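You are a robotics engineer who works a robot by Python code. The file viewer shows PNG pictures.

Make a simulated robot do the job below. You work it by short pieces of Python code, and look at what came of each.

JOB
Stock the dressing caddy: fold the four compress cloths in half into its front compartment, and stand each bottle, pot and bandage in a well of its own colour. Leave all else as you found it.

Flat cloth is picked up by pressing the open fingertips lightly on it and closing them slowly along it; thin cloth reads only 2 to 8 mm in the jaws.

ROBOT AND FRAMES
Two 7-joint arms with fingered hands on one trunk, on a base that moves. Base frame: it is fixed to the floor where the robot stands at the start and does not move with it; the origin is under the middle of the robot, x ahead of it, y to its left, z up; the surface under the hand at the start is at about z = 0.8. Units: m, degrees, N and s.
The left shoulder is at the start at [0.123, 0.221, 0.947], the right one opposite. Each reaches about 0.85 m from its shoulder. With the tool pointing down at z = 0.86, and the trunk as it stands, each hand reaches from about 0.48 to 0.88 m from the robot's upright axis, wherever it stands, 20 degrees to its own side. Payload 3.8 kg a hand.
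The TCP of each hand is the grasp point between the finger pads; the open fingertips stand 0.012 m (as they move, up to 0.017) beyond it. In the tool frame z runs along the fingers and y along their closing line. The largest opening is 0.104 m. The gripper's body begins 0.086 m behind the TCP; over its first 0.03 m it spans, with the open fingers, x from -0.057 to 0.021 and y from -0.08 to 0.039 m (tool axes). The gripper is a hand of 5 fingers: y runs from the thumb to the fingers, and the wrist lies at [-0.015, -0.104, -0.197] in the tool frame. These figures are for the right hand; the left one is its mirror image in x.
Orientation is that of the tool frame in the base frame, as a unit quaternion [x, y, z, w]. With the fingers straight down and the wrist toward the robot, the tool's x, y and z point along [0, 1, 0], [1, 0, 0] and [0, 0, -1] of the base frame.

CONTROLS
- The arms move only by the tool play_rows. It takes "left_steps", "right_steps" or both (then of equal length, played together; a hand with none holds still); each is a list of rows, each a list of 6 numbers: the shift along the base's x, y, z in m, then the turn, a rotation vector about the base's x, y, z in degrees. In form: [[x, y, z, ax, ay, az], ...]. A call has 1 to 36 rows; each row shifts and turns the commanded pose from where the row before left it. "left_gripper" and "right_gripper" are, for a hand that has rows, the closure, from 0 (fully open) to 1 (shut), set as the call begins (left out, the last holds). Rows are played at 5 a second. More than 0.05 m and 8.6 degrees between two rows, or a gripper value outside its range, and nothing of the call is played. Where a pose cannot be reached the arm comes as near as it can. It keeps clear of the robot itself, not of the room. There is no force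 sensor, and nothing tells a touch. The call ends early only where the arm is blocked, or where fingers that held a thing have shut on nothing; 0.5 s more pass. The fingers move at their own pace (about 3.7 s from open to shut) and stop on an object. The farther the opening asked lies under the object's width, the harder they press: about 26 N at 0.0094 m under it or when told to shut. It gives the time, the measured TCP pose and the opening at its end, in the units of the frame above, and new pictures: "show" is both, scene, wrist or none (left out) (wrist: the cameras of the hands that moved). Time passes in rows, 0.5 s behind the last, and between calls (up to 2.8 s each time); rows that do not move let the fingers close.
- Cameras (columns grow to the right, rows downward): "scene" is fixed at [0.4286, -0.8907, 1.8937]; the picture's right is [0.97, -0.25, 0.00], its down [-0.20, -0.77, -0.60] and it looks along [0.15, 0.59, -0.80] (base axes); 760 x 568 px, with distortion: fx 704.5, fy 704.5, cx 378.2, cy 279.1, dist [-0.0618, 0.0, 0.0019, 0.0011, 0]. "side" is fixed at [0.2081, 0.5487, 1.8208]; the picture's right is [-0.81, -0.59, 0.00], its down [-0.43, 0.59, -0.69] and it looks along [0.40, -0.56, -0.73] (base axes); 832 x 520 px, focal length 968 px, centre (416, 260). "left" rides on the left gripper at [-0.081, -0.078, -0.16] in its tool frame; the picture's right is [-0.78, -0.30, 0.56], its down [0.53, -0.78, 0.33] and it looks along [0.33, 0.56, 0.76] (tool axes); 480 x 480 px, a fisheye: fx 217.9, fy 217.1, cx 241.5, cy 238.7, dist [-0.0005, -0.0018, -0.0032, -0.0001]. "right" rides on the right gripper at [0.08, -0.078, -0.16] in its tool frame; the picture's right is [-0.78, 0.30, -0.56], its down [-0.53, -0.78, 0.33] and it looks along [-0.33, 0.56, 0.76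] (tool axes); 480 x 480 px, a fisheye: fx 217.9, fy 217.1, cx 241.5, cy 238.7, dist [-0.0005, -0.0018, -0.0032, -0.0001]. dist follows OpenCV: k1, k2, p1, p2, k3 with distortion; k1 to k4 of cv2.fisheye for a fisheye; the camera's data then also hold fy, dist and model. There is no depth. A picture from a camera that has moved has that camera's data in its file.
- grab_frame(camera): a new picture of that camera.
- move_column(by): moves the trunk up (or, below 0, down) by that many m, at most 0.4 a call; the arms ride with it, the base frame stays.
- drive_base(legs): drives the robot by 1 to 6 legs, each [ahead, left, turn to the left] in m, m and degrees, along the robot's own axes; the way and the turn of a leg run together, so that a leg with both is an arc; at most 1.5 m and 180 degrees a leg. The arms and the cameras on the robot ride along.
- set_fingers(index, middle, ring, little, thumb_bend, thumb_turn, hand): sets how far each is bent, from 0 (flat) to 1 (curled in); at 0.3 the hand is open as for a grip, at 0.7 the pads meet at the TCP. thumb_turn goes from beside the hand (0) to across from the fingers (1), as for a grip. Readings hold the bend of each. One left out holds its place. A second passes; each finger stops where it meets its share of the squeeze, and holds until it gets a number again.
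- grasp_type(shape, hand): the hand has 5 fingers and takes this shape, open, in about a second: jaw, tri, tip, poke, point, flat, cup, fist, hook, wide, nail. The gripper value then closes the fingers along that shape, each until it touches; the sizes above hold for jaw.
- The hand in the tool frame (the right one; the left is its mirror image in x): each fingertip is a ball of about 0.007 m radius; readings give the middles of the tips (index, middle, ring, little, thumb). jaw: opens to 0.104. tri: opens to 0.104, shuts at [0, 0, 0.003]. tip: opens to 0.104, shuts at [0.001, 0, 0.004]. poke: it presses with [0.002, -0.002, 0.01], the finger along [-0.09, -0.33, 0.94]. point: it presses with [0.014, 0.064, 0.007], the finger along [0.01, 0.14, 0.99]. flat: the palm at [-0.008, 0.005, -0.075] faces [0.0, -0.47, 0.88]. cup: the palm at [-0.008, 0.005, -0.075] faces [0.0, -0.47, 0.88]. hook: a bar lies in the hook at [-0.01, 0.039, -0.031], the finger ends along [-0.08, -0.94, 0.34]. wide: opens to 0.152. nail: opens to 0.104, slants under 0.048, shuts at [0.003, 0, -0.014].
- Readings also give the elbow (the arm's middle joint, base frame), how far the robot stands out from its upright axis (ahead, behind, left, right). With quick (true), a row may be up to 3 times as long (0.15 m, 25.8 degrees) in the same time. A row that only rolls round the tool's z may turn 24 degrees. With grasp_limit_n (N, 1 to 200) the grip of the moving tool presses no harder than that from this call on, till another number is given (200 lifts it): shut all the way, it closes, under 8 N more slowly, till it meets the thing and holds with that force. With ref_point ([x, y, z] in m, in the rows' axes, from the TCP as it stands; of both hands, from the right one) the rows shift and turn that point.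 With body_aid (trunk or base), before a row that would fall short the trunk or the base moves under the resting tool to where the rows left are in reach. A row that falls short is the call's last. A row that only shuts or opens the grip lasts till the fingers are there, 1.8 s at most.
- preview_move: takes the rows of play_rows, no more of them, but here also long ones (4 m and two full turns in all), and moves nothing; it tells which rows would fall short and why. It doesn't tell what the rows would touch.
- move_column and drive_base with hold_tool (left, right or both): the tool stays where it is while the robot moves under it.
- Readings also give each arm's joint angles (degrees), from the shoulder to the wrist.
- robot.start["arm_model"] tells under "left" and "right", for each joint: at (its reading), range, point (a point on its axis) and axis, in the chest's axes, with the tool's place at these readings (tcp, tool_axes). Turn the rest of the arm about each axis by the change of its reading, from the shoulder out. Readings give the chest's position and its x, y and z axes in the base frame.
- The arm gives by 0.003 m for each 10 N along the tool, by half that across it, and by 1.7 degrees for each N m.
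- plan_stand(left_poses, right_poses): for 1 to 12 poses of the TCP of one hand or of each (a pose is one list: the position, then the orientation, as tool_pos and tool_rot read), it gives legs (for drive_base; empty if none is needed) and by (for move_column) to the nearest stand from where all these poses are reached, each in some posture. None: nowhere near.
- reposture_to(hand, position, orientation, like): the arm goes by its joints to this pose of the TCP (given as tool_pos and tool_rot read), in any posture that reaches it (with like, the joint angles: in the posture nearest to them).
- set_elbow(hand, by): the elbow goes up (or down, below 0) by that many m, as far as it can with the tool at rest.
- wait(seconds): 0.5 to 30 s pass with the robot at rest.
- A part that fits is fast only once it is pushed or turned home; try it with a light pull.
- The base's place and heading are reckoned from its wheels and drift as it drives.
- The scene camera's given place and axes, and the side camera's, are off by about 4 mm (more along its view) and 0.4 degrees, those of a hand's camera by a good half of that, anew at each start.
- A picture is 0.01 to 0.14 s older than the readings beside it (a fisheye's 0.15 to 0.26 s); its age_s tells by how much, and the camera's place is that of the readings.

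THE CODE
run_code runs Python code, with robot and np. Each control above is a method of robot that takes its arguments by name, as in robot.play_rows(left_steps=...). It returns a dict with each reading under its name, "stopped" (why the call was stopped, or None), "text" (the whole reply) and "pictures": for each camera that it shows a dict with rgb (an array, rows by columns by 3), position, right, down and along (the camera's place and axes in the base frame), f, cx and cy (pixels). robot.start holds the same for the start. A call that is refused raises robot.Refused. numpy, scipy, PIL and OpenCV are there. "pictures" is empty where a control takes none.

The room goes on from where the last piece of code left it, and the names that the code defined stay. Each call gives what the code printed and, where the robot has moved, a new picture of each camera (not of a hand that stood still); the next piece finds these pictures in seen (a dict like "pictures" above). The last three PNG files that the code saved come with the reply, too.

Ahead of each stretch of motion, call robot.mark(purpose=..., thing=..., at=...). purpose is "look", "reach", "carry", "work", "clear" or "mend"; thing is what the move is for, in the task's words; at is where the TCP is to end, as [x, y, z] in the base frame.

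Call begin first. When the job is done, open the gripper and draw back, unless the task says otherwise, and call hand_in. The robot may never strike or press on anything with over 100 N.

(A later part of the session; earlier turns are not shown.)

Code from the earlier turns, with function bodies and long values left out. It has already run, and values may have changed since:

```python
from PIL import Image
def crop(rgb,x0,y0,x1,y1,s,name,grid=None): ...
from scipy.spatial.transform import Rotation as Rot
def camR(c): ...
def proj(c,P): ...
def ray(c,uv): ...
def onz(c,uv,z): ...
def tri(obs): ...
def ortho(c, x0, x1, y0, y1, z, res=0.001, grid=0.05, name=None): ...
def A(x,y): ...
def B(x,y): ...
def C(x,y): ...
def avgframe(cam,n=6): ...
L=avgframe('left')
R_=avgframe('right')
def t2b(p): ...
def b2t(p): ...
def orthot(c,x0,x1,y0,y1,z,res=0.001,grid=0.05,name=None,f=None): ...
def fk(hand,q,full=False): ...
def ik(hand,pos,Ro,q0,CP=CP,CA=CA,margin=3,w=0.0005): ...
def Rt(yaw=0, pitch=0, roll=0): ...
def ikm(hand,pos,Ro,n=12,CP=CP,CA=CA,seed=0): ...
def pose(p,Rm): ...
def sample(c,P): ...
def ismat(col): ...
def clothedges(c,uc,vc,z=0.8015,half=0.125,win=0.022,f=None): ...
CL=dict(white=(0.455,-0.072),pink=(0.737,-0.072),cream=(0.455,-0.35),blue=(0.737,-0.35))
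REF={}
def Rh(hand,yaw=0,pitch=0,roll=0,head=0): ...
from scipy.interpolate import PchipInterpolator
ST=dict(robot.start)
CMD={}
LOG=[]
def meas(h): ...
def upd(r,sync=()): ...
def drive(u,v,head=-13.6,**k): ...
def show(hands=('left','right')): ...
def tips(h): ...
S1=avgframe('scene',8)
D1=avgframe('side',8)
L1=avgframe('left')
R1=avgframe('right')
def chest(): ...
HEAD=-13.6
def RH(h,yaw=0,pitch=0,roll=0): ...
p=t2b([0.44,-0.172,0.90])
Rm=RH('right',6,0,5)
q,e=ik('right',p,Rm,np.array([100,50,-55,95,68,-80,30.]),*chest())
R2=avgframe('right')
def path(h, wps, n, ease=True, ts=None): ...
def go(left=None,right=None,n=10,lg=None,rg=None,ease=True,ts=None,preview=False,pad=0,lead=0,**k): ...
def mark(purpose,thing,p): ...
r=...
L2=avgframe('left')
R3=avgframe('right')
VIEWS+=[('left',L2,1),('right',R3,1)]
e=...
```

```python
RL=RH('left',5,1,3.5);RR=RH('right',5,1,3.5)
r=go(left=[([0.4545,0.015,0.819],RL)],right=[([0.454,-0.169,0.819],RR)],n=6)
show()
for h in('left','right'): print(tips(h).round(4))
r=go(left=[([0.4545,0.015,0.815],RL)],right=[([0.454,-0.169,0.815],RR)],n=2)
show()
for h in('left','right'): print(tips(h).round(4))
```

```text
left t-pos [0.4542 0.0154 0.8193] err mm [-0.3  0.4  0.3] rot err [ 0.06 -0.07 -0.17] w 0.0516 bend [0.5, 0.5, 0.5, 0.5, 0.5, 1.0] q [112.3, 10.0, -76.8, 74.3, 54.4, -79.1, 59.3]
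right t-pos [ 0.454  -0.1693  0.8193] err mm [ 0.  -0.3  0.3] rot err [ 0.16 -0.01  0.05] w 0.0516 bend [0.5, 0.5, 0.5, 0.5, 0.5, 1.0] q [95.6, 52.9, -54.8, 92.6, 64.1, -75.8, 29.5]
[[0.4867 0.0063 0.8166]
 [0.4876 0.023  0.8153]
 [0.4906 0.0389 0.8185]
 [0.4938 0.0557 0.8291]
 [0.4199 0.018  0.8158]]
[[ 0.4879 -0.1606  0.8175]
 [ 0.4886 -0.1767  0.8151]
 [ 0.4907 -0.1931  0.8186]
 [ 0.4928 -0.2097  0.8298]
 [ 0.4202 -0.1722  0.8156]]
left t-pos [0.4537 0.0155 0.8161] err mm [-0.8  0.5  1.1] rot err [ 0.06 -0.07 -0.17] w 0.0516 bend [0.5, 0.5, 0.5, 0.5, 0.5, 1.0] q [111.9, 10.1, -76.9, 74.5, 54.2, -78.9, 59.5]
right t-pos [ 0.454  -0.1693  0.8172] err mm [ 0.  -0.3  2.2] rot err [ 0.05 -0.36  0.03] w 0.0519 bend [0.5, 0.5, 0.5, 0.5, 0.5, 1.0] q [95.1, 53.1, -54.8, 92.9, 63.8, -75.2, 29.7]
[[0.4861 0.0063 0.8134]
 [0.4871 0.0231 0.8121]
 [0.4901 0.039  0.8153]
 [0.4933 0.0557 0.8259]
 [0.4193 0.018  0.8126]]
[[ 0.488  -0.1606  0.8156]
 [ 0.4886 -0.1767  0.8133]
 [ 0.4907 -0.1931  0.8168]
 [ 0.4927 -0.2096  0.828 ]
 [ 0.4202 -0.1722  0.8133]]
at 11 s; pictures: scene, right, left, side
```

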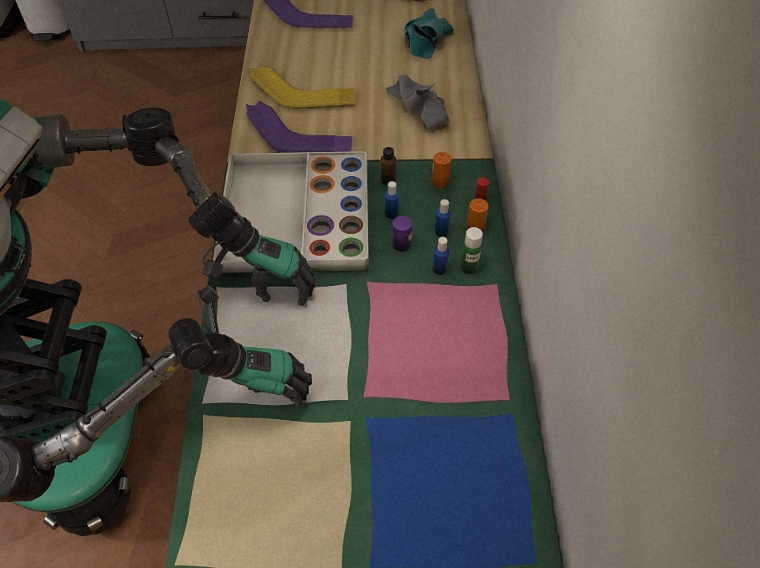

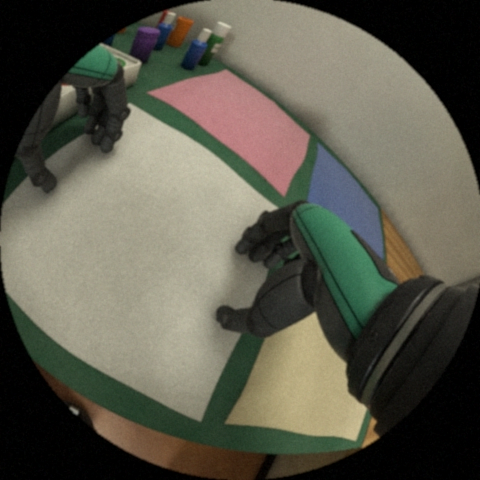

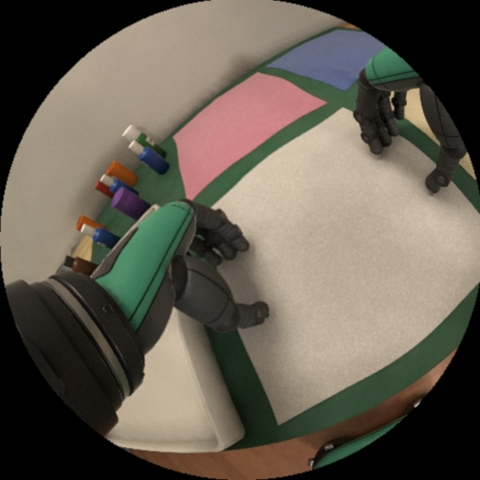

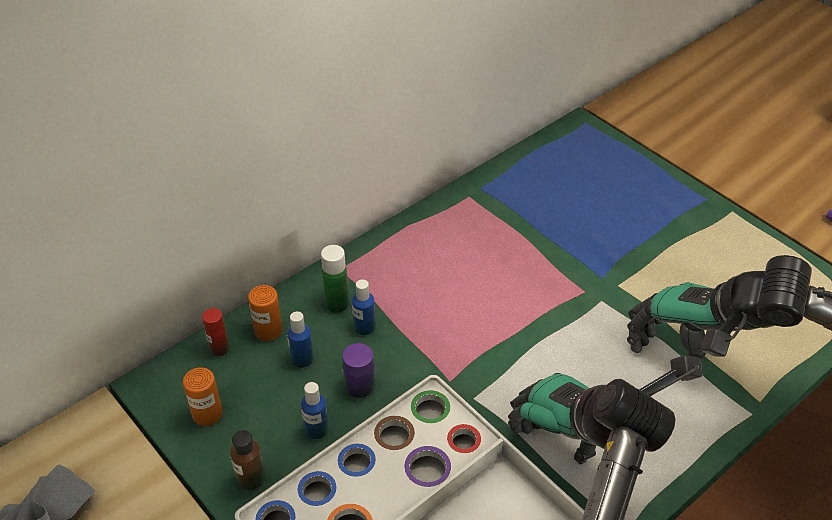

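```python
r=go(left=[([0.4548,0.015,0.8125],RL)],right=[([0.454,-0.169,0.8138],RR)],n=1)
show()
L3=avgframe('left',4);R4=avgframe('right',4)
mark('work','fold white compress cloth',[0.4545,0.015,0.8125])
r=go(left=[([0.4548,0.015,0.8125],RL)],right=[([0.454,-0.169,0.8138],RR)],n=4,lg=0.75,rg=0.75)
show()
for h in('left','right'): print(tips(h).round(4))
for c in(L3,R4,avgframe('left',3),avgframe('right',3)):
    e=clothedges(c,*CL['white'],z=0.805,half=0.12,win=0.03); print({k:(float(round(np.nanmean(x),4)),int(np.isfinite(x).sum())) for k,x in e.items()})
```

```text
left t-pos [0.4536 0.0156 0.8159] err mm [-1.2  0.6  3.4] rot err [ 0.07 -0.23 -0.17] w 0.0516 bend [0.5, 0.5, 0.5, 0.5, 0.5, 1.0] q [111.8, 10.1, -76.9, 74.5, 54.1, -78.8, 59.5]
right t-pos [ 0.4541 -0.1693  0.8172] err mm [ 0.1 -0.3  3.4] rot err [ 0.05 -0.36  0.03] w 0.0519 bend [0.5, 0.5, 0.5, 0.5, 0.5, 1.0] q [95.1, 53.1, -54.8, 92.8, 63.7, -75.1, 29.6]
STOPPED: stopped in row 4 (right hand): the held thing left the tool; the commanded pose is now the measured one
clock: 13.8
left_tool_pos: [0.4449, -0.0916, 0.8158]
left_tool_rot: [0.813, 0.582, -0.019, 0.025]
left_gripper_width: 0.0299
left_shape: jaw
left_bend: [0.6, 0.59, 0.6, 0.6, 0.57, 1.0]
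left_fingertips: [[-0.0055, 0.0201, 0.0033], [0.0112, 0.0219, 0.0043], [0.0271, 0.0197, -0.0002], [0.0425, 0.0234, -0.012], [-0.0004, -0.0243, 0.0033]]
left_joint angles: [111.9, 10.0, -76.9, 74.4, 54.1, -78.9, 59.4]
left_elbow: [0.2519, 0.2752, 0.9451]
right_tool_pos: [0.4008, -0.2712, 0.8176]
right_tool_rot: [0.758, 0.652, 0.029, -0.013]
right_gripper_width: 0.0273
right_shape: jaw
right_bend: [0.57, 0.61, 0.6, 0.6, 0.6, 1.0]
right_fingertips: [[0.0065, 0.0241, 0.0042], [-0.011, 0.0182, 0.0043], [-0.0264, 0.0201, -0.0001], [-0.0427, 0.0225, -0.0125], [0.0001, -0.0221, 0.0031]]
right_joint angles: [95.2, 53.1, -54.7, 92.9, 63.8, -75.5, 29.7]
right_elbow: [-0.0089, -0.3639, 0.902]
left joints allow a turn about the tool's z of: [90.0, -60.0]
right joints allow a turn about the tool's z of: [130.0, -90.0]
trunk travel left (down, up): [-0.058, 0.398]
robot x, y, heading: [-0.2077, 0.1369, -13.9]
stands out: [0.75, 0.38, 0.35, 0.52]
chest position: [-0.1257, 0.1167, 0.9627]
chest axes: [[0.8905, -0.2167, -0.4001], [0.2365, 0.9716, 0.0], [0.3888, -0.0946, 0.9165]]
stopped in row 4 (right hand): the held thing left the tool; the commanded pose is now the measured one
left t-pos [0.454  0.0156 0.8158] err mm [-0.8  0.6  3.3] rot err [ 0.06 -0.07 -0.17] w 0.0299 bend [0.6, 0.59, 0.6, 0.6, 0.57, 1.0] q [111.9, 10.0, -76.9, 74.4, 54.1, -78.9, 59.4]
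right t-pos [ 0.4533 -0.1694  0.8176] err mm [-0.7 -0.4  3.8] rot err [-0.01 -0.04 -0.03] w 0.0273 bend [0.57, 0.61, 0.6, 0.6, 0.6, 1.0] q [95.2, 53.1, -54.7, 92.9, 63.8, -75.5, 29.7]
[[0.4735 0.0081 0.8132]
 [0.4768 0.0245 0.8112]
 [0.476  0.0408 0.8147]
 [0.481  0.0565 0.8257]
 [0.4298 0.0172 0.8121]]
[[ 0.4768 -0.1605  0.8142]
 [ 0.4725 -0.1784  0.813 ]
 [ 0.4757 -0.1939  0.8165]
 [ 0.4793 -0.2106  0.8279]
 [ 0.4313 -0.171   0.8141]]
{'far': (0.5797, 20), 'near': (0.3315, 17), 'left': (0.0489, 8), 'right': (-0.1992, 7)}
{'far': (0.5785, 20), 'near': (0.3278, 16), 'left': (0.0511, 4), 'right': (-0.1972, 7)}
{'far': (0.5662, 20), 'near': (0.3401, 17), 'left': (0.0521, 9), 'right': (-0.1958, 8)}
{'far': (0.564, 21), 'near': (0.3327, 17), 'left': (0.0521, 1), 'right': (-0.1949, 8)}
at 14 s; pictures: scene, right, left, side
```

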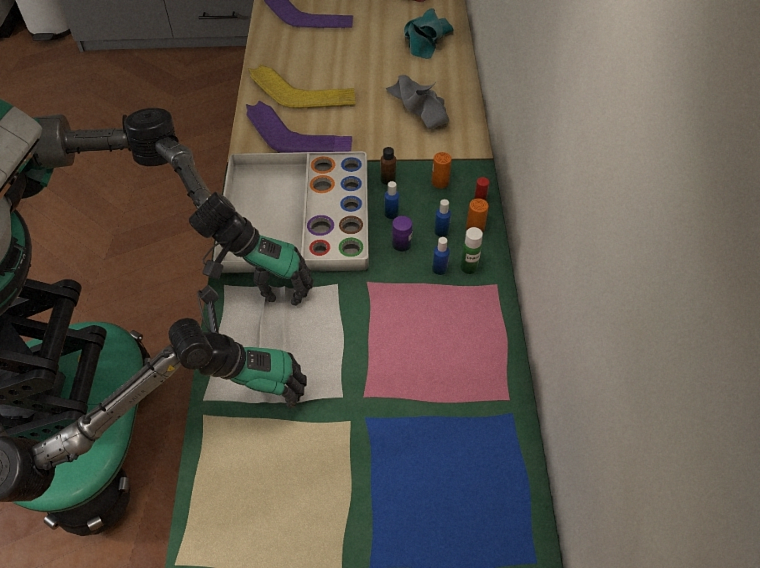

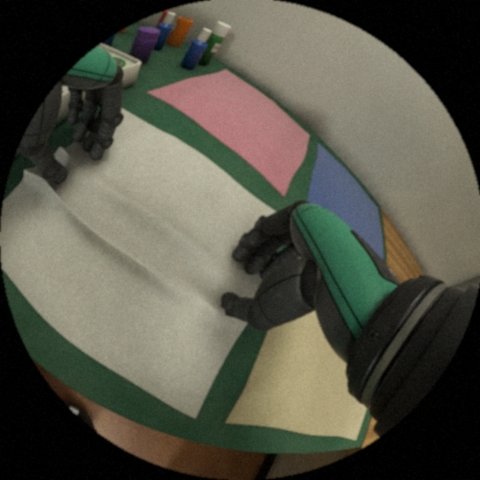

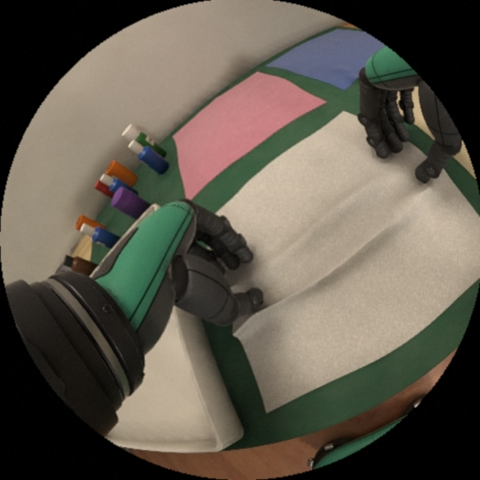

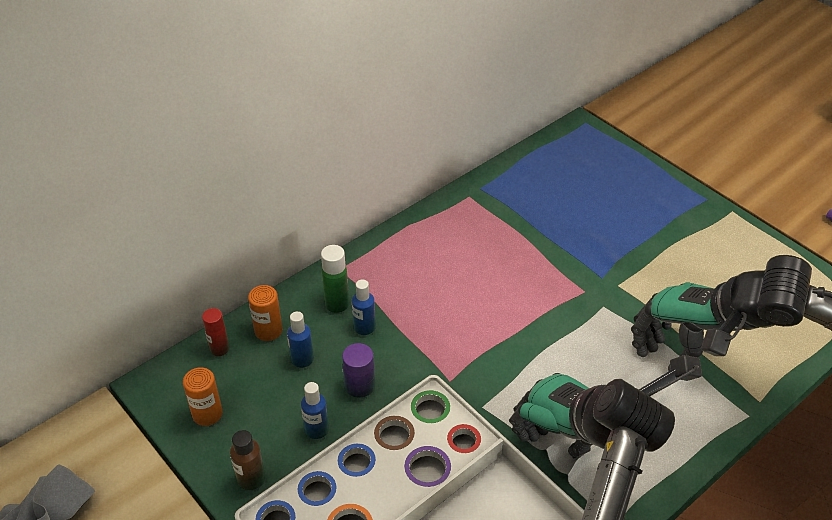

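```python
La=avgframe('left',5);Ra=avgframe('right',5);Da=avgframe('side',5);Sa=avgframe('scene',5)
crop(La['rgb'],170,110,480,430,3,'a.png');crop(Ra['rgb'],0,100,300,430,3,'b.png')
a=orthot(Sa,0.3,0.62,-0.23,0.09,0.802,res=0.0005);b=orthot(Da,0.3,0.62,-0.23,0.09,0.802,res=0.0005);Image.fromarray(np.hstack([a,b])).save('c.png')
for c,ref,z in((Sa,S1,0.8015),(La,L3,0.805),(Ra,R4,0.805)):
    e=clothedges(c,*CL['white'],half=0.115,win=0.03,z=z);e0=clothedges(ref,*CL['white'],half=0.12,win=0.03,z=z)
    print(((e['far']-e0['far'])*1000)[::2].round(0),((e['near']-e0['near'])*1000)[::2].round(0))
```

```text
[ -9. -10. -12. -13. -14. -14. -14. -15. -15. -16. -16. -17.] [ 1.  2. nan nan nan nan nan nan 10. 11. 13. 14.]
[ -9. -10. -12. -13. -13. -15. -15. -15. -15. -16.  nan  nan] [nan nan nan  4.  5.  6.  7.  8.  9. 11. 12. 14.]
[ nan -10. -12. -13. -13. -14. -14. -15. -15. -16. -16.  nan] [ 0.  1.  3.  4.  5.  6.  7.  8. nan nan nan nan]
at 14 s; pictures: a.png, b.png, c.png
```

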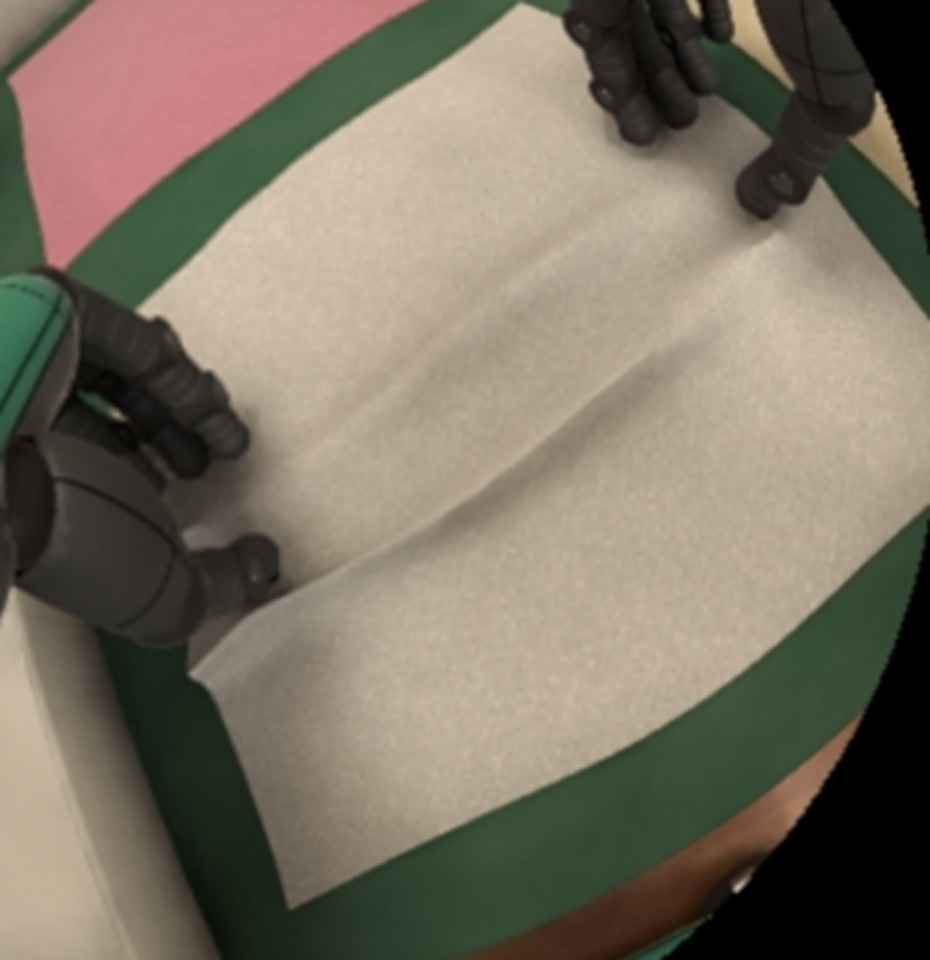

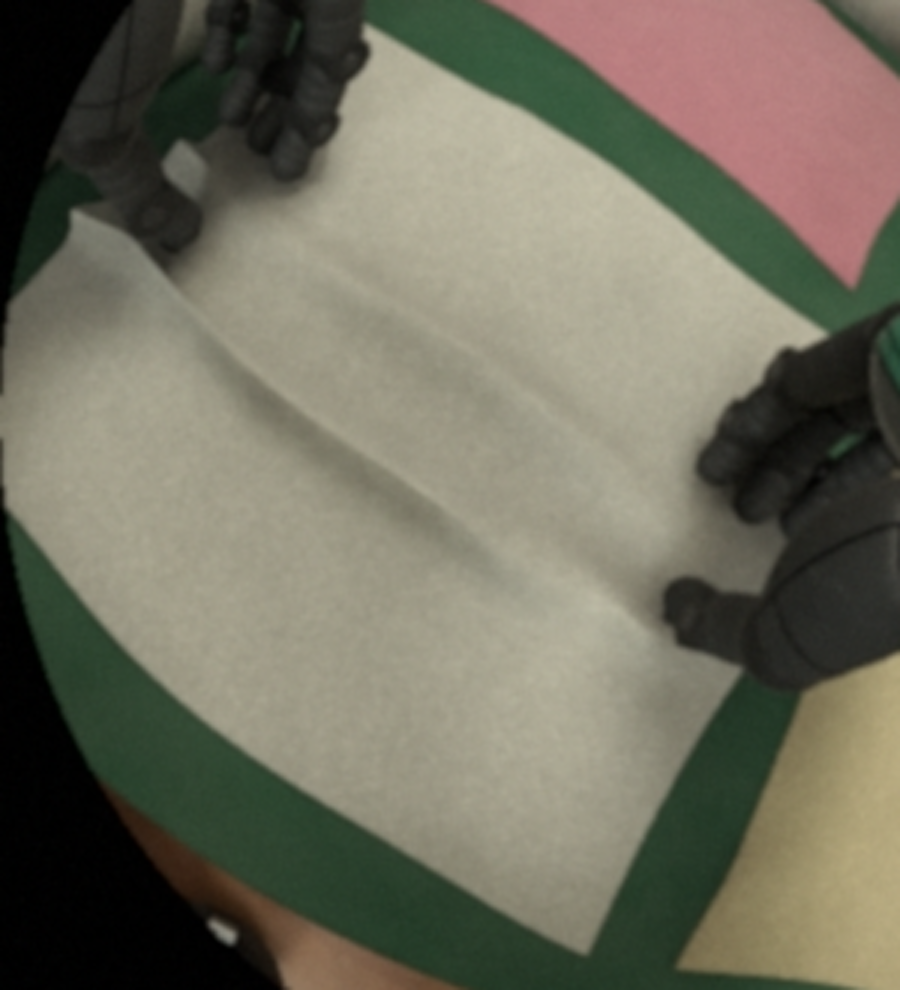

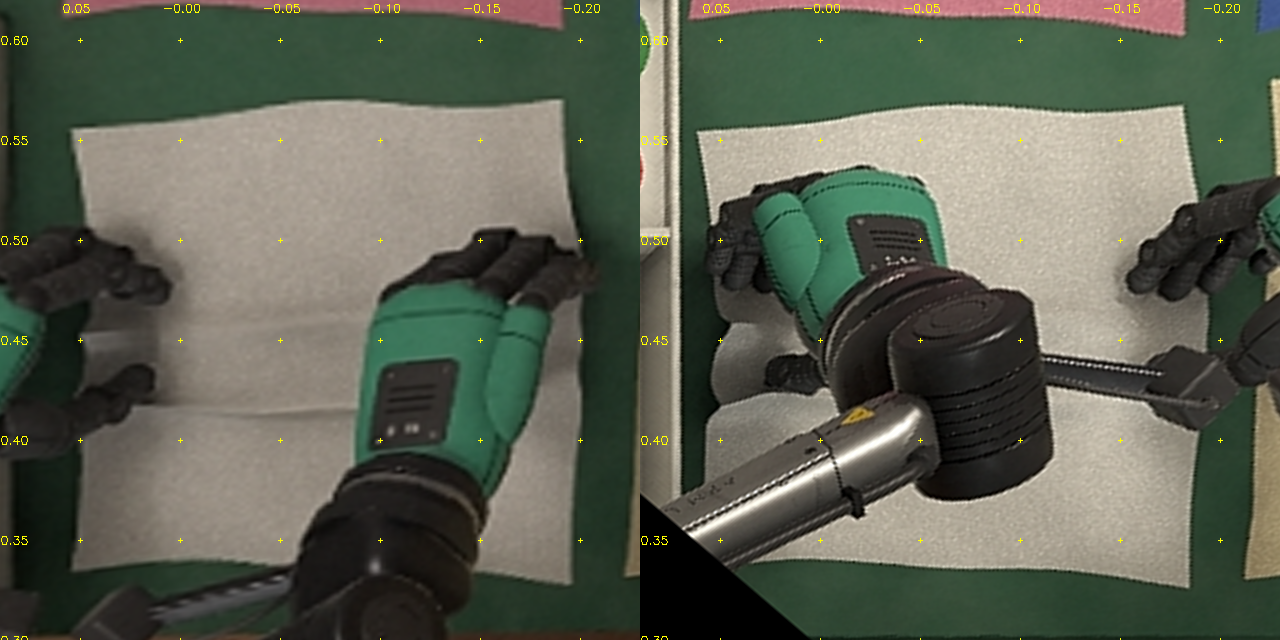

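```python
for h in('left','right'): CMD[h]=meas(h)
RL=RH('left',5,1.5,3.5);RR=RH('right',5,2,3.5)
r=go(left=[([0.4545,0.0155,0.8128],RL)],right=[([0.4535,-0.1694,0.8142],RR)],n=1)
show()
r=go(left=[([0.4545,0.0155,0.8128],RL)],right=[([0.4535,-0.1694,0.8142],RR)],n=7,lg=1,rg=1)
show()
for h in('left','right'): print(tips(h).round(4))
def look(n=4):
    global La,Ra,Da,Sa
    La=avgframe('left',n);Ra=avgframe('right',n);Da=avgframe('side',n);Sa=avgframe('scene',n)
look()
crop(La['rgb'],170,110,480,430,3,'a.png');crop(Ra['rgb'],0,100,300,430,3,'b.png')
a=orthot(Sa,0.3,0.62,-0.23,0.09,0.802,res=0.0005);b=orthot(Da,0.3,0.62,-0.23,0.09,0.802,res=0.0005);Image.fromarray(np.hstack([a,b])).save('c.png')
for c,ref,z in((Sa,S1,0.8015),(La,L3,0.805),(Ra,R4,0.805)):
    e=clothedges(c,*CL['white'],half=0.105,win=0.03,z=z);e0=clothedges(ref,*CL['white'],half=0.12,win=0.03,z=z)
    print(((e['far']-e0['far'])*1000)[::2].round(0),((e['near']-e0['near'])*1000)[::2].round(0))
```

```text
left t-pos [0.4538 0.0153 0.8164] err mm [-0.7 -0.2  3.6] rot err [ 0.06 -0.14 -0.25] w 0.029 bend [0.6, 0.58, 0.6, 0.6, 0.58, 1.0] q [111.7, 10.1, -77.0, 74.6, 53.6, -78.6, 59.7]
right t-pos [ 0.4534 -0.1689  0.8177] err mm [-0.1  0.5  3.5] rot err [ 0.05 -0.42  0.  ] w 0.0287 bend [0.6, 0.58, 0.6, 0.6, 0.59, 1.0] q [94.5, 53.7, -54.6, 93.8, 63.1, -74.2, 30.2]
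left t-pos [0.4531 0.0152 0.8159] err mm [-1.4 -0.3  3.1] rot err [ 0.14 -0.06 -0.25] w 0.0264 bend [0.6, 0.6, 0.6, 0.6, 0.6, 1.0] q [111.7, 10.1, -77.0, 74.6, 53.7, -78.6, 59.6]
right t-pos [ 0.4528 -0.1688  0.8181] err mm [-0.7  0.6  3.9] rot err [ 0.09 -0.16  0.1 ] w 0.0261 bend [0.6, 0.6, 0.6, 0.6, 0.61, 1.0] q [94.6, 53.6, -54.6, 93.8, 63.3, -74.4, 30.1]
[[0.4727 0.0077 0.8135]
 [0.4737 0.0244 0.812 ]
 [0.4763 0.04   0.8155]
 [0.4801 0.056  0.826 ]
 [0.4322 0.017  0.812 ]]
[[ 0.4721 -0.1606  0.8154]
 [ 0.4738 -0.1777  0.8153]
 [ 0.4752 -0.1932  0.8173]
 [ 0.4787 -0.21    0.8288]
 [ 0.4326 -0.171   0.8144]]
[ -9. -10. -12. -13. -14. -13. -14. -14. -15. -15. -15. -16.] [-1.  1. nan nan nan nan nan  8. 10. 11. 13. 14.]
[ -9. -10. -11. -13. -13. -14. -14. -14. -14. -15.  nan  nan] [nan nan nan  3.  5.  6.  7.  8.  9. 11. 13. 14.]
[ nan -11. -12. -12. -13. -14. -14. -15. -15. -16. -16.  nan] [-2. -0.  2.  3.  5.  6.  7.  8. nan nan nan nan]
at 23 s; pictures: scene, left, side, a.png, b.png, c.png
```

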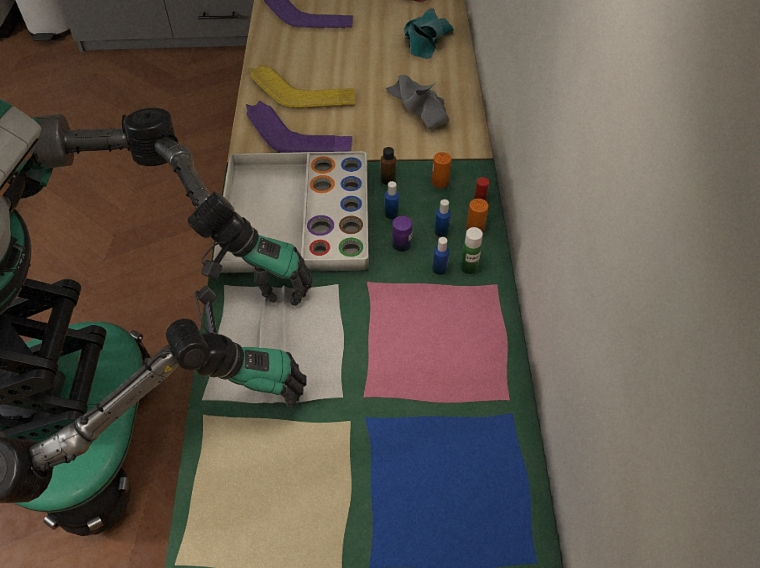

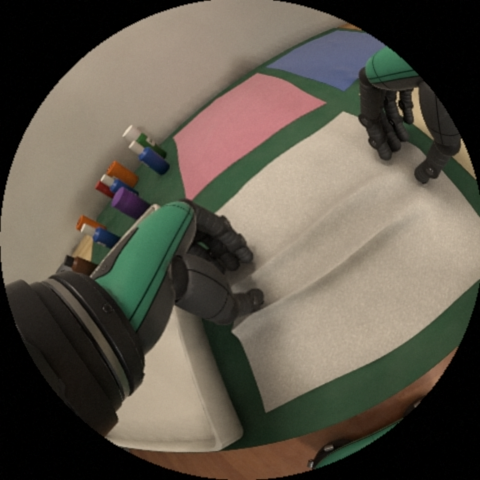

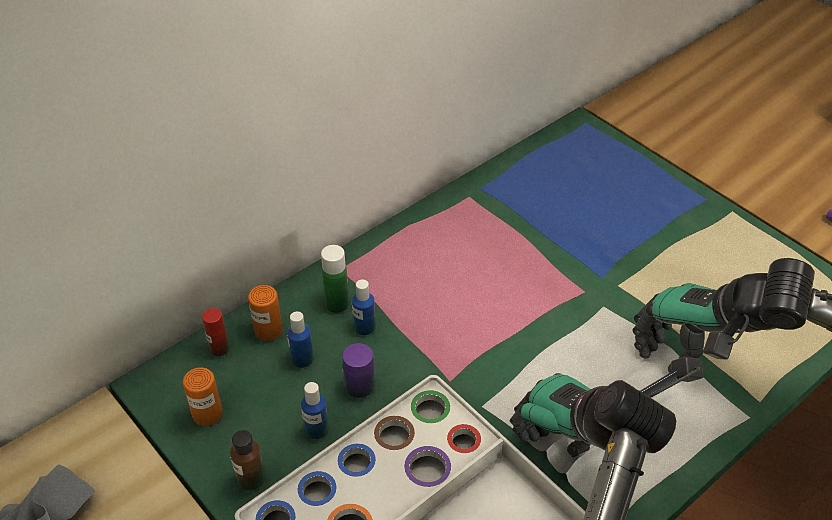

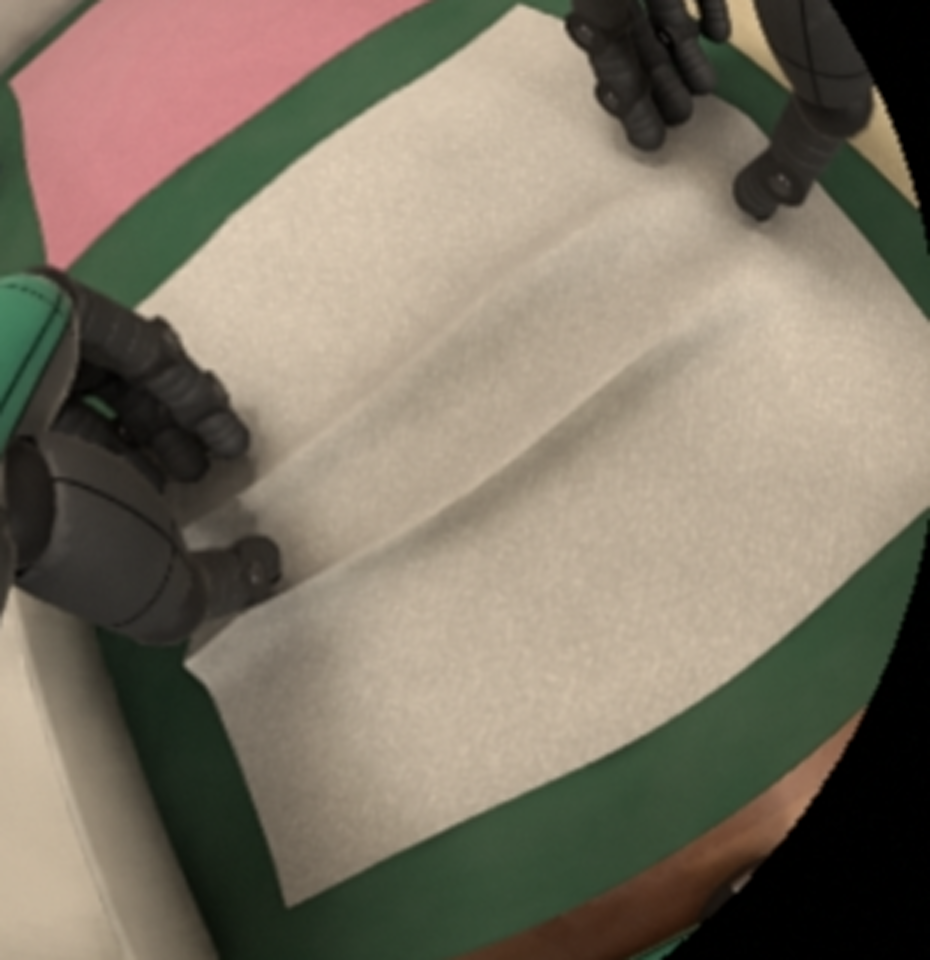

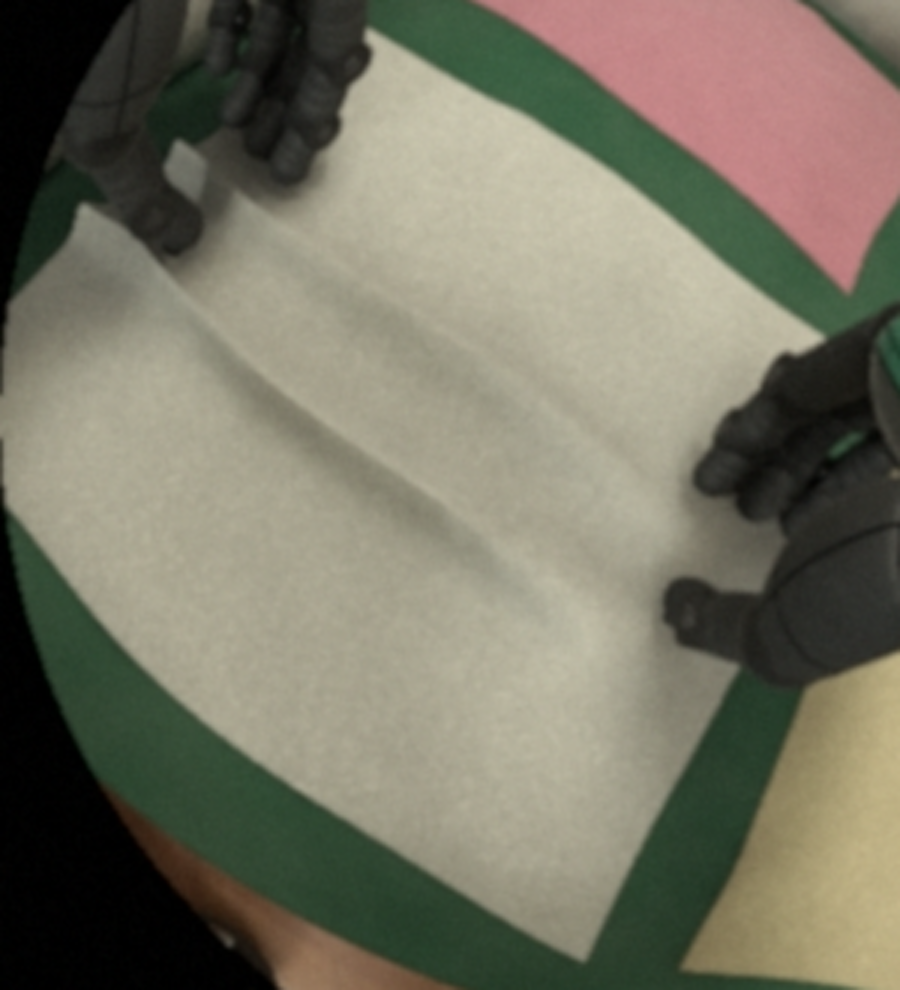

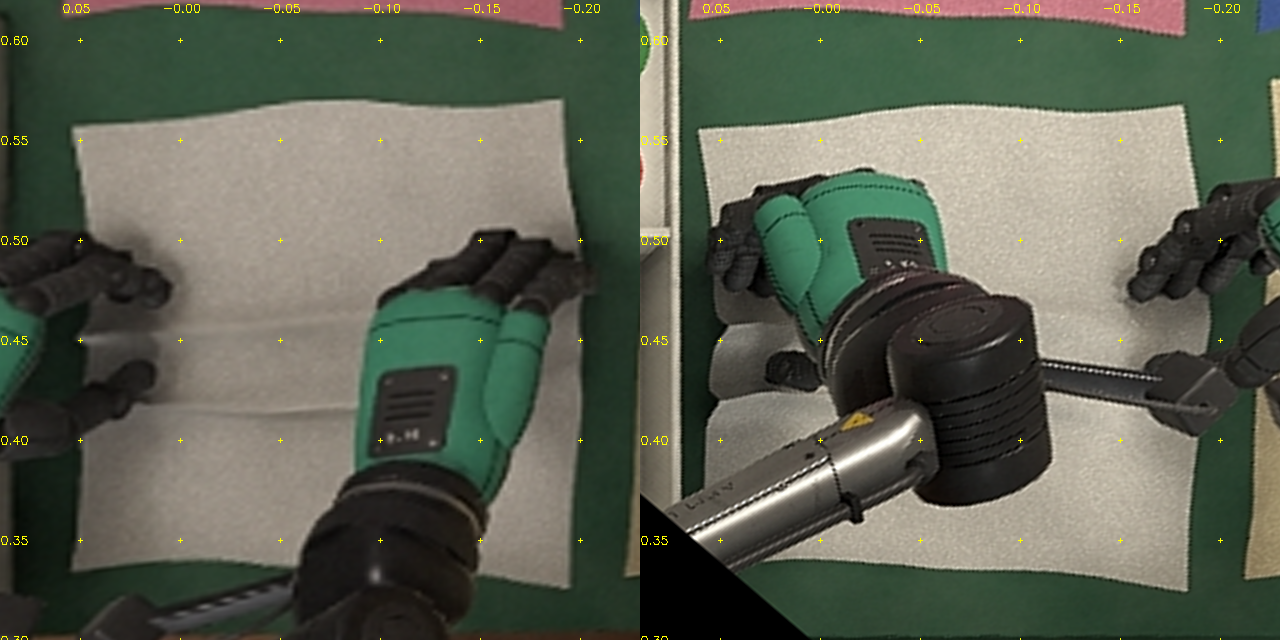

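```python
for l in LOG[-2:]: print(l['text']); print('-----')
```

```text
clock: 14.5
left_tool_pos: [0.4447, -0.0918, 0.8164]
left_tool_rot: [0.813, 0.581, -0.016, 0.029]
left_gripper_width: 0.029
left_shape: jaw
left_bend: [0.6, 0.58, 0.6, 0.6, 0.58, 1.0]
left_fingertips: [[-0.0055, 0.0201, 0.0033], [0.0112, 0.0219, 0.0047], [0.0269, 0.0208, -0.0006], [0.0425, 0.0234, -0.012], [-0.0001, -0.0258, 0.0034]]
left_joint angles: [111.7, 10.1, -77.0, 74.6, 53.6, -78.6, 59.7]
left_elbow: [0.2519, 0.276, 0.944]
right_tool_pos: [0.401, -0.2708, 0.8177]
right_tool_rot: [0.757, 0.652, 0.037, -0.004]
right_gripper_width: 0.0287
right_shape: jaw
right_bend: [0.6, 0.58, 0.6, 0.6, 0.59, 1.0]
right_fingertips: [[0.0062, 0.0199, 0.0039], [-0.0114, 0.022, 0.0035], [-0.0264, 0.0201, -0.0001], [-0.0427, 0.0225, -0.0125], [0.0001, -0.0221, 0.0031]]
right_joint angles: [94.5, 53.7, -54.6, 93.8, 63.1, -74.2, 30.2]
right_elbow: [-0.013, -0.3661, 0.901]
left joints allow a turn about the tool's z of: [90.0, -60.0]
right joints allow a turn about the tool's z of: [130.0, -100.0]
trunk travel left (down, up): [-0.058, 0.398]
robot x, y, heading: [-0.2077, 0.1369, -13.9]
stands out: [0.75, 0.38, 0.35, 0.52]
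chest position: [-0.1271, 0.1174, 0.9632]
chest axes: [[0.8912, -0.2169, -0.3983], [0.2363, 0.9717, -0.0004], [0.3871, -0.0938, 0.9173]]
-----
clock: 21.2
left_tool_pos: [0.444, -0.0918, 0.8159]
left_tool_rot: [0.813, 0.581, -0.016, 0.028]
left_gripper_width: 0.0264
left_shape: jaw
left_bend: [0.6, 0.6, 0.6, 0.6, 0.6, 1.0]
left_fingertips: [[-0.0055, 0.0201, 0.0033], [0.0113, 0.0195, 0.0038], [0.0269, 0.0208, -0.0006], [0.0425, 0.0234, -0.012], [0.0001, -0.0211, 0.0033]]
left_joint angles: [111.7, 10.1, -77.0, 74.6, 53.7, -78.6, 59.6]
left_elbow: [0.2519, 0.276, 0.944]
right_tool_pos: [0.4004, -0.2705, 0.8181]
right_tool_rot: [0.757, 0.653, 0.036, -0.006]
right_gripper_width: 0.0261
right_shape: jaw
right_bend: [0.6, 0.6, 0.6, 0.6, 0.61, 1.0]
right_fingertips: [[0.0062, 0.0199, 0.0039], [-0.011, 0.02, 0.0029], [-0.0264, 0.0201, -0.0001], [-0.0427, 0.0225, -0.0125], [-0.0006, -0.0204, 0.0029]]
right_joint angles: [94.6, 53.6, -54.6, 93.8, 63.3, -74.4, 30.1]
right_elbow: [-0.0122, -0.3661, 0.901]
left joints allow a turn about the tool's z of: [90.0, -60.0]
right joints allow a turn about the tool's z of: [130.0, -100.0]
trunk travel left (down, up): [-0.058, 0.398]
robot x, y, heading: [-0.2077, 0.1369, -13.9]
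stands out: [0.75, 0.38, 0.35, 0.52]
chest position: [-0.1271, 0.1173, 0.963]
chest axes: [[0.8912, -0.217, -0.3984], [0.2364, 0.9716, -0.0004], [0.3872, -0.0939, 0.9172]]
-----
at 23 s; pictures: none, as the robot has not moved
```

```python
r=go(left=[([0.4545,0.0155,0.814],RL)],right=[([0.4535,-0.1694,0.8158],RR)],n=3,lg=0.86,rg=0.86)
show(); print(ST['clock'])
for h in('left','right'): print(tips(h).round(4))
```

```text
left t-pos [0.4537 0.015  0.8163] err mm [-0.8 -0.5  2.3] rot err [ 0.14 -0.06 -0.25] w 0.0246 bend [0.6, 0.6, 0.6, 0.6, 0.61, 1.0] q [111.8, 10.0, -76.9, 74.5, 53.8, -78.7, 59.5]
right t-pos [ 0.4535 -0.1689  0.8183] err mm [0.  0.5 2.5] rot err [ 0.09 -0.16  0.1 ] w 0.0139 bend [0.64, 0.64, 0.64, 0.64, 0.65, 1.0] q [94.6, 53.6, -54.6, 93.7, 63.2, -74.4, 30.1]
30.6
[[0.4733 0.0075 0.8139]
 [0.4742 0.0242 0.8124]
 [0.4769 0.0399 0.8159]
 [0.4807 0.0558 0.8264]
 [0.4328 0.0168 0.8124]]
[[ 0.4676 -0.1606  0.8158]
 [ 0.4689 -0.1782  0.8144]
 [ 0.4706 -0.1942  0.8184]
 [ 0.4745 -0.2111  0.8284]
 [ 0.438  -0.1704  0.8144]]
at 31 s; pictures: scene, right, side
```

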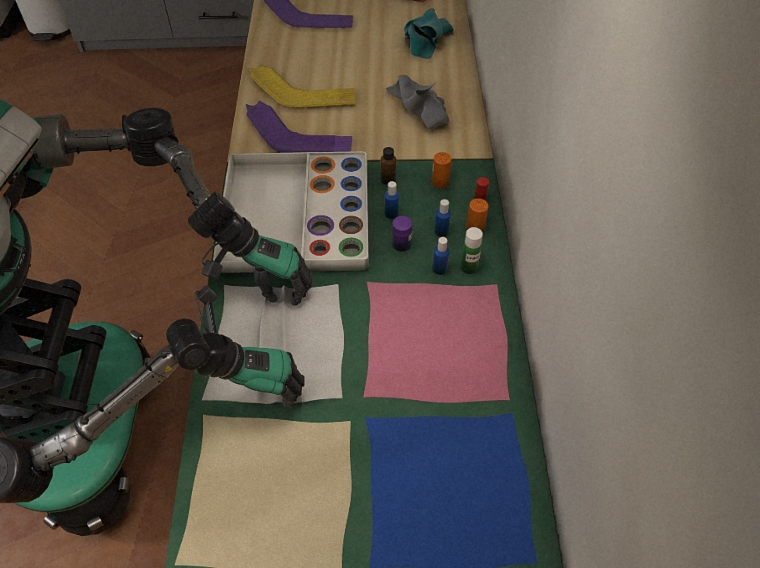

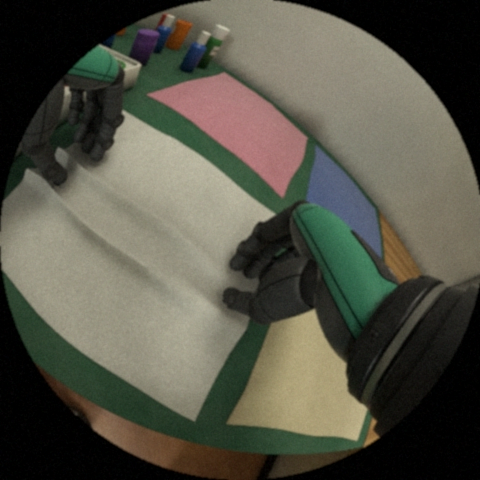

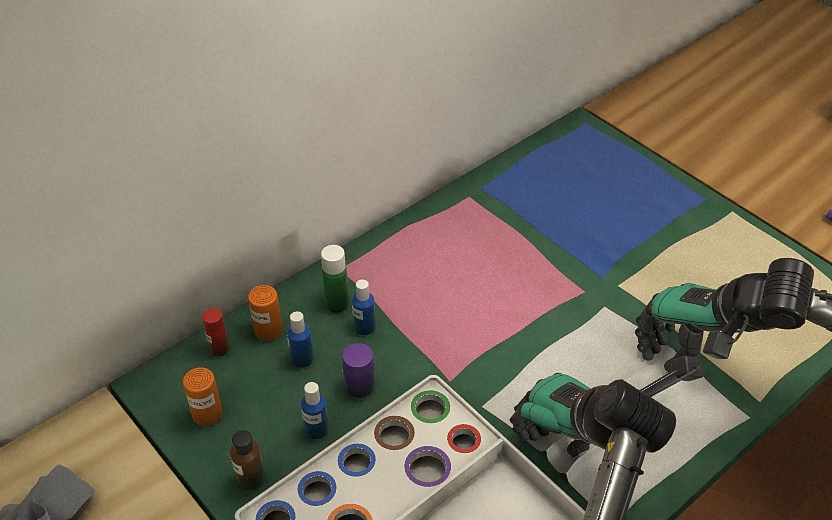

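```python
def clothlook(nm='white',half=0.105,refs=None):
    look()
    crop(La['rgb'],190,200,310,360,6,'a.png');crop(Ra['rgb'],170,200,290,360,6,'b.png')
    a=np.hstack([crop(La['rgb'],190,200,310,360,5,'a.png'),crop(Ra['rgb'],170,200,290,360,5,'b.png')]);Image.fromarray(a).save('a.png')
    a=np.hstack([crop(Ra['rgb'],0,90,130,220,5,'b.png'),crop(La['rgb'],350,90,480,220,5,'b.png')]);Image.fromarray(a).save('b.png')
    u,v=CL[nm]
    a=orthot(Sa,u-0.16,u+0.16,v-0.16,v+0.16,0.802,res=0.0005);b=orthot(Da,u-0.16,u+0.16,v-0.16,v+0.16,0.802,res=0.0005);Image.fromarray(np.hstack([a,b])).save('c.png')
    for c,ref in((Sa,S1),(Da,D1)):
        e=clothedges(c,u,v,half=half,win=0.035);e0=clothedges(ref,u,v)
        print('far',((e['far']-e0['far'])*1000)[::2].round(0),'near',((e['near']-e0['near'])*1000)[::2].round(0))
clothlook()
```

```text
far [-10. -11. -12. -13. -14. -13. -14. -14. -15. -15. -15. -16.] near [-1. nan nan nan nan nan nan nan 10. 11. 13. 14.]
far [-10. -10. -11. -13. -12. -13. -14. -14. -14.  nan  nan -15.] near [-2. -1.  1.  3. nan nan nan nan  9. nan nan nan]
at 31 s; pictures: a.png, b.png, c.png
```

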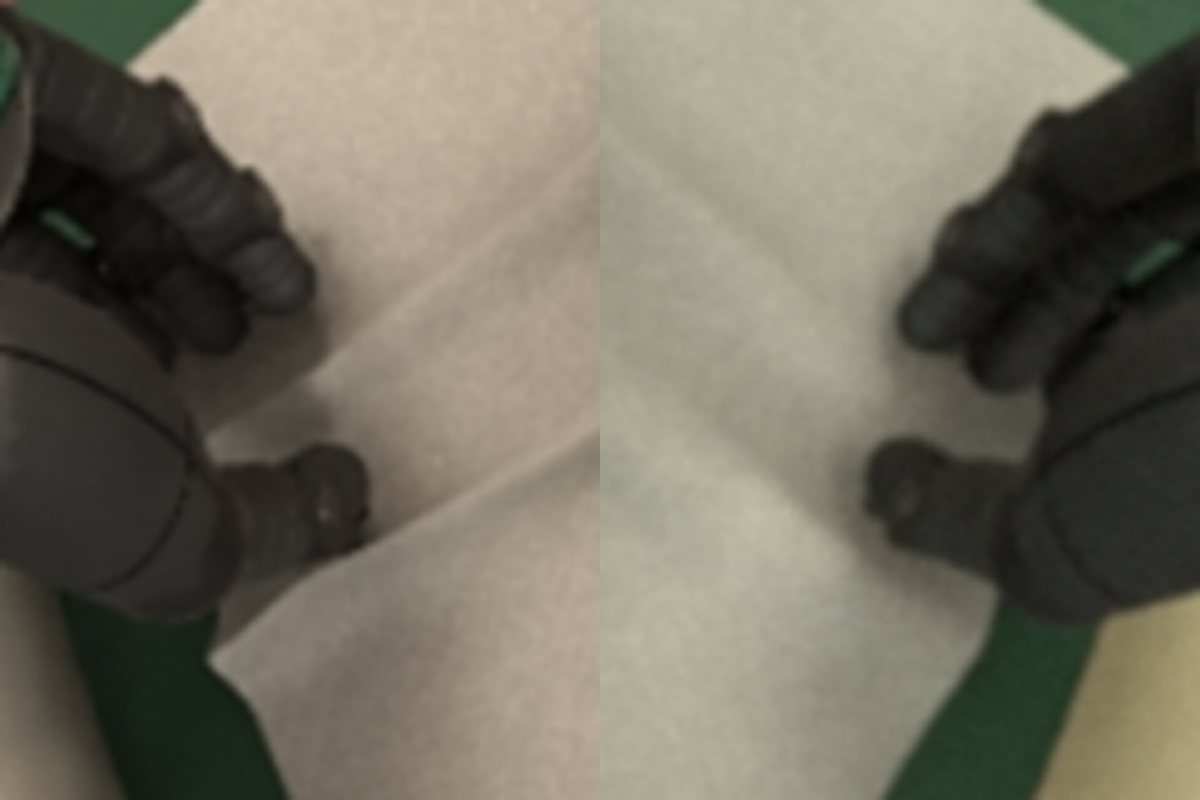

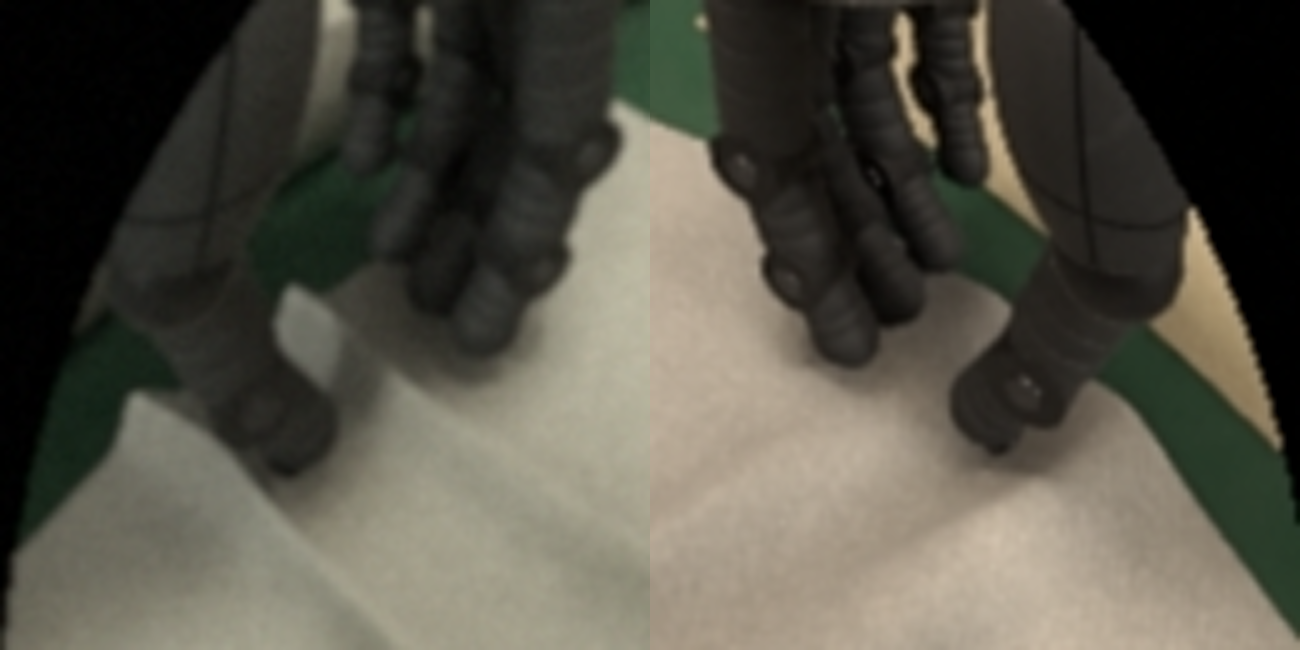

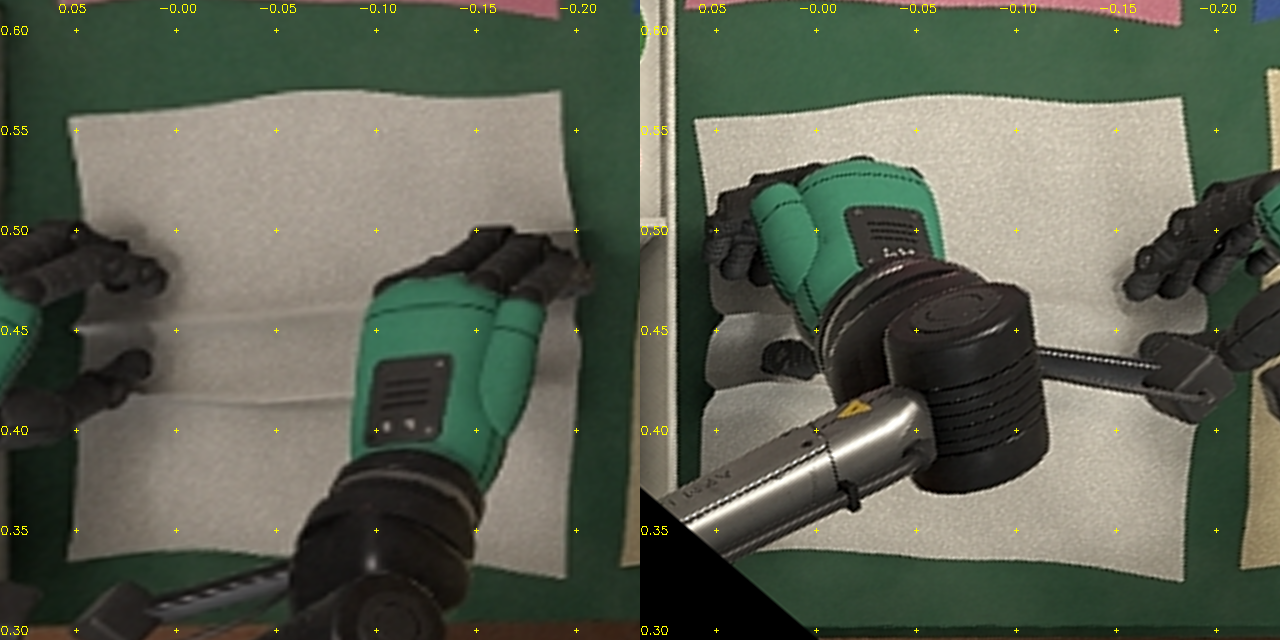

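```python
mark('mend','white compress cloth',[0.4535,-0.169,0.826])
r=go(left=[([0.4545,0.0155,0.8158],RL)],right=[([0.4535,-0.1694,0.826],RR)],n=2,lg=1.0)
show(); print(ST['clock'])
for h in('left','right'): print(tips(h).round(4))
clothlook()
```

```text
left t-pos [0.4536 0.0148 0.8163] err mm [-0.9 -0.7  0.5] rot err [ 0.14 -0.06 -0.25] w 0.0246 bend [0.6, 0.6, 0.6, 0.6, 0.61, 1.0] q [111.8, 10.0, -76.9, 74.7, 53.7, -78.8, 59.6]
right t-pos [ 0.455  -0.1697  0.8245] err mm [ 1.5 -0.3 -1.5] rot err [ 0.03 -0.26  0.01] w 0.0145 bend [0.64, 0.64, 0.64, 0.64, 0.65, 1.0] q [95.3, 53.2, -54.2, 93.2, 63.5, -75.2, 29.7]
32.5
[[0.4732 0.0073 0.8139]
 [0.4742 0.024  0.8124]
 [0.4768 0.0397 0.8159]
 [0.4806 0.0556 0.8264]
 [0.4327 0.0166 0.8124]]
[[ 0.469  -0.1614  0.822 ]
 [ 0.4703 -0.179   0.8206]
 [ 0.4719 -0.195   0.8246]
 [ 0.4758 -0.2119  0.8347]
 [ 0.4394 -0.1711  0.8201]]
far [-10. -11. -12. -13. -14. -13. -14. -14. -15. -15. -15. -16.] near [-1.  1. nan nan nan nan nan nan 10. 11. 13. 14.]
far [-10. -10. -11. -12. -12. -13. -14. -14. -14.  nan  nan -15.] near [-2. -1.  1.  3. nan nan nan nan  9. nan nan nan]
at 33 s; pictures: scene, right, side, a.png, b.png, c.png
```

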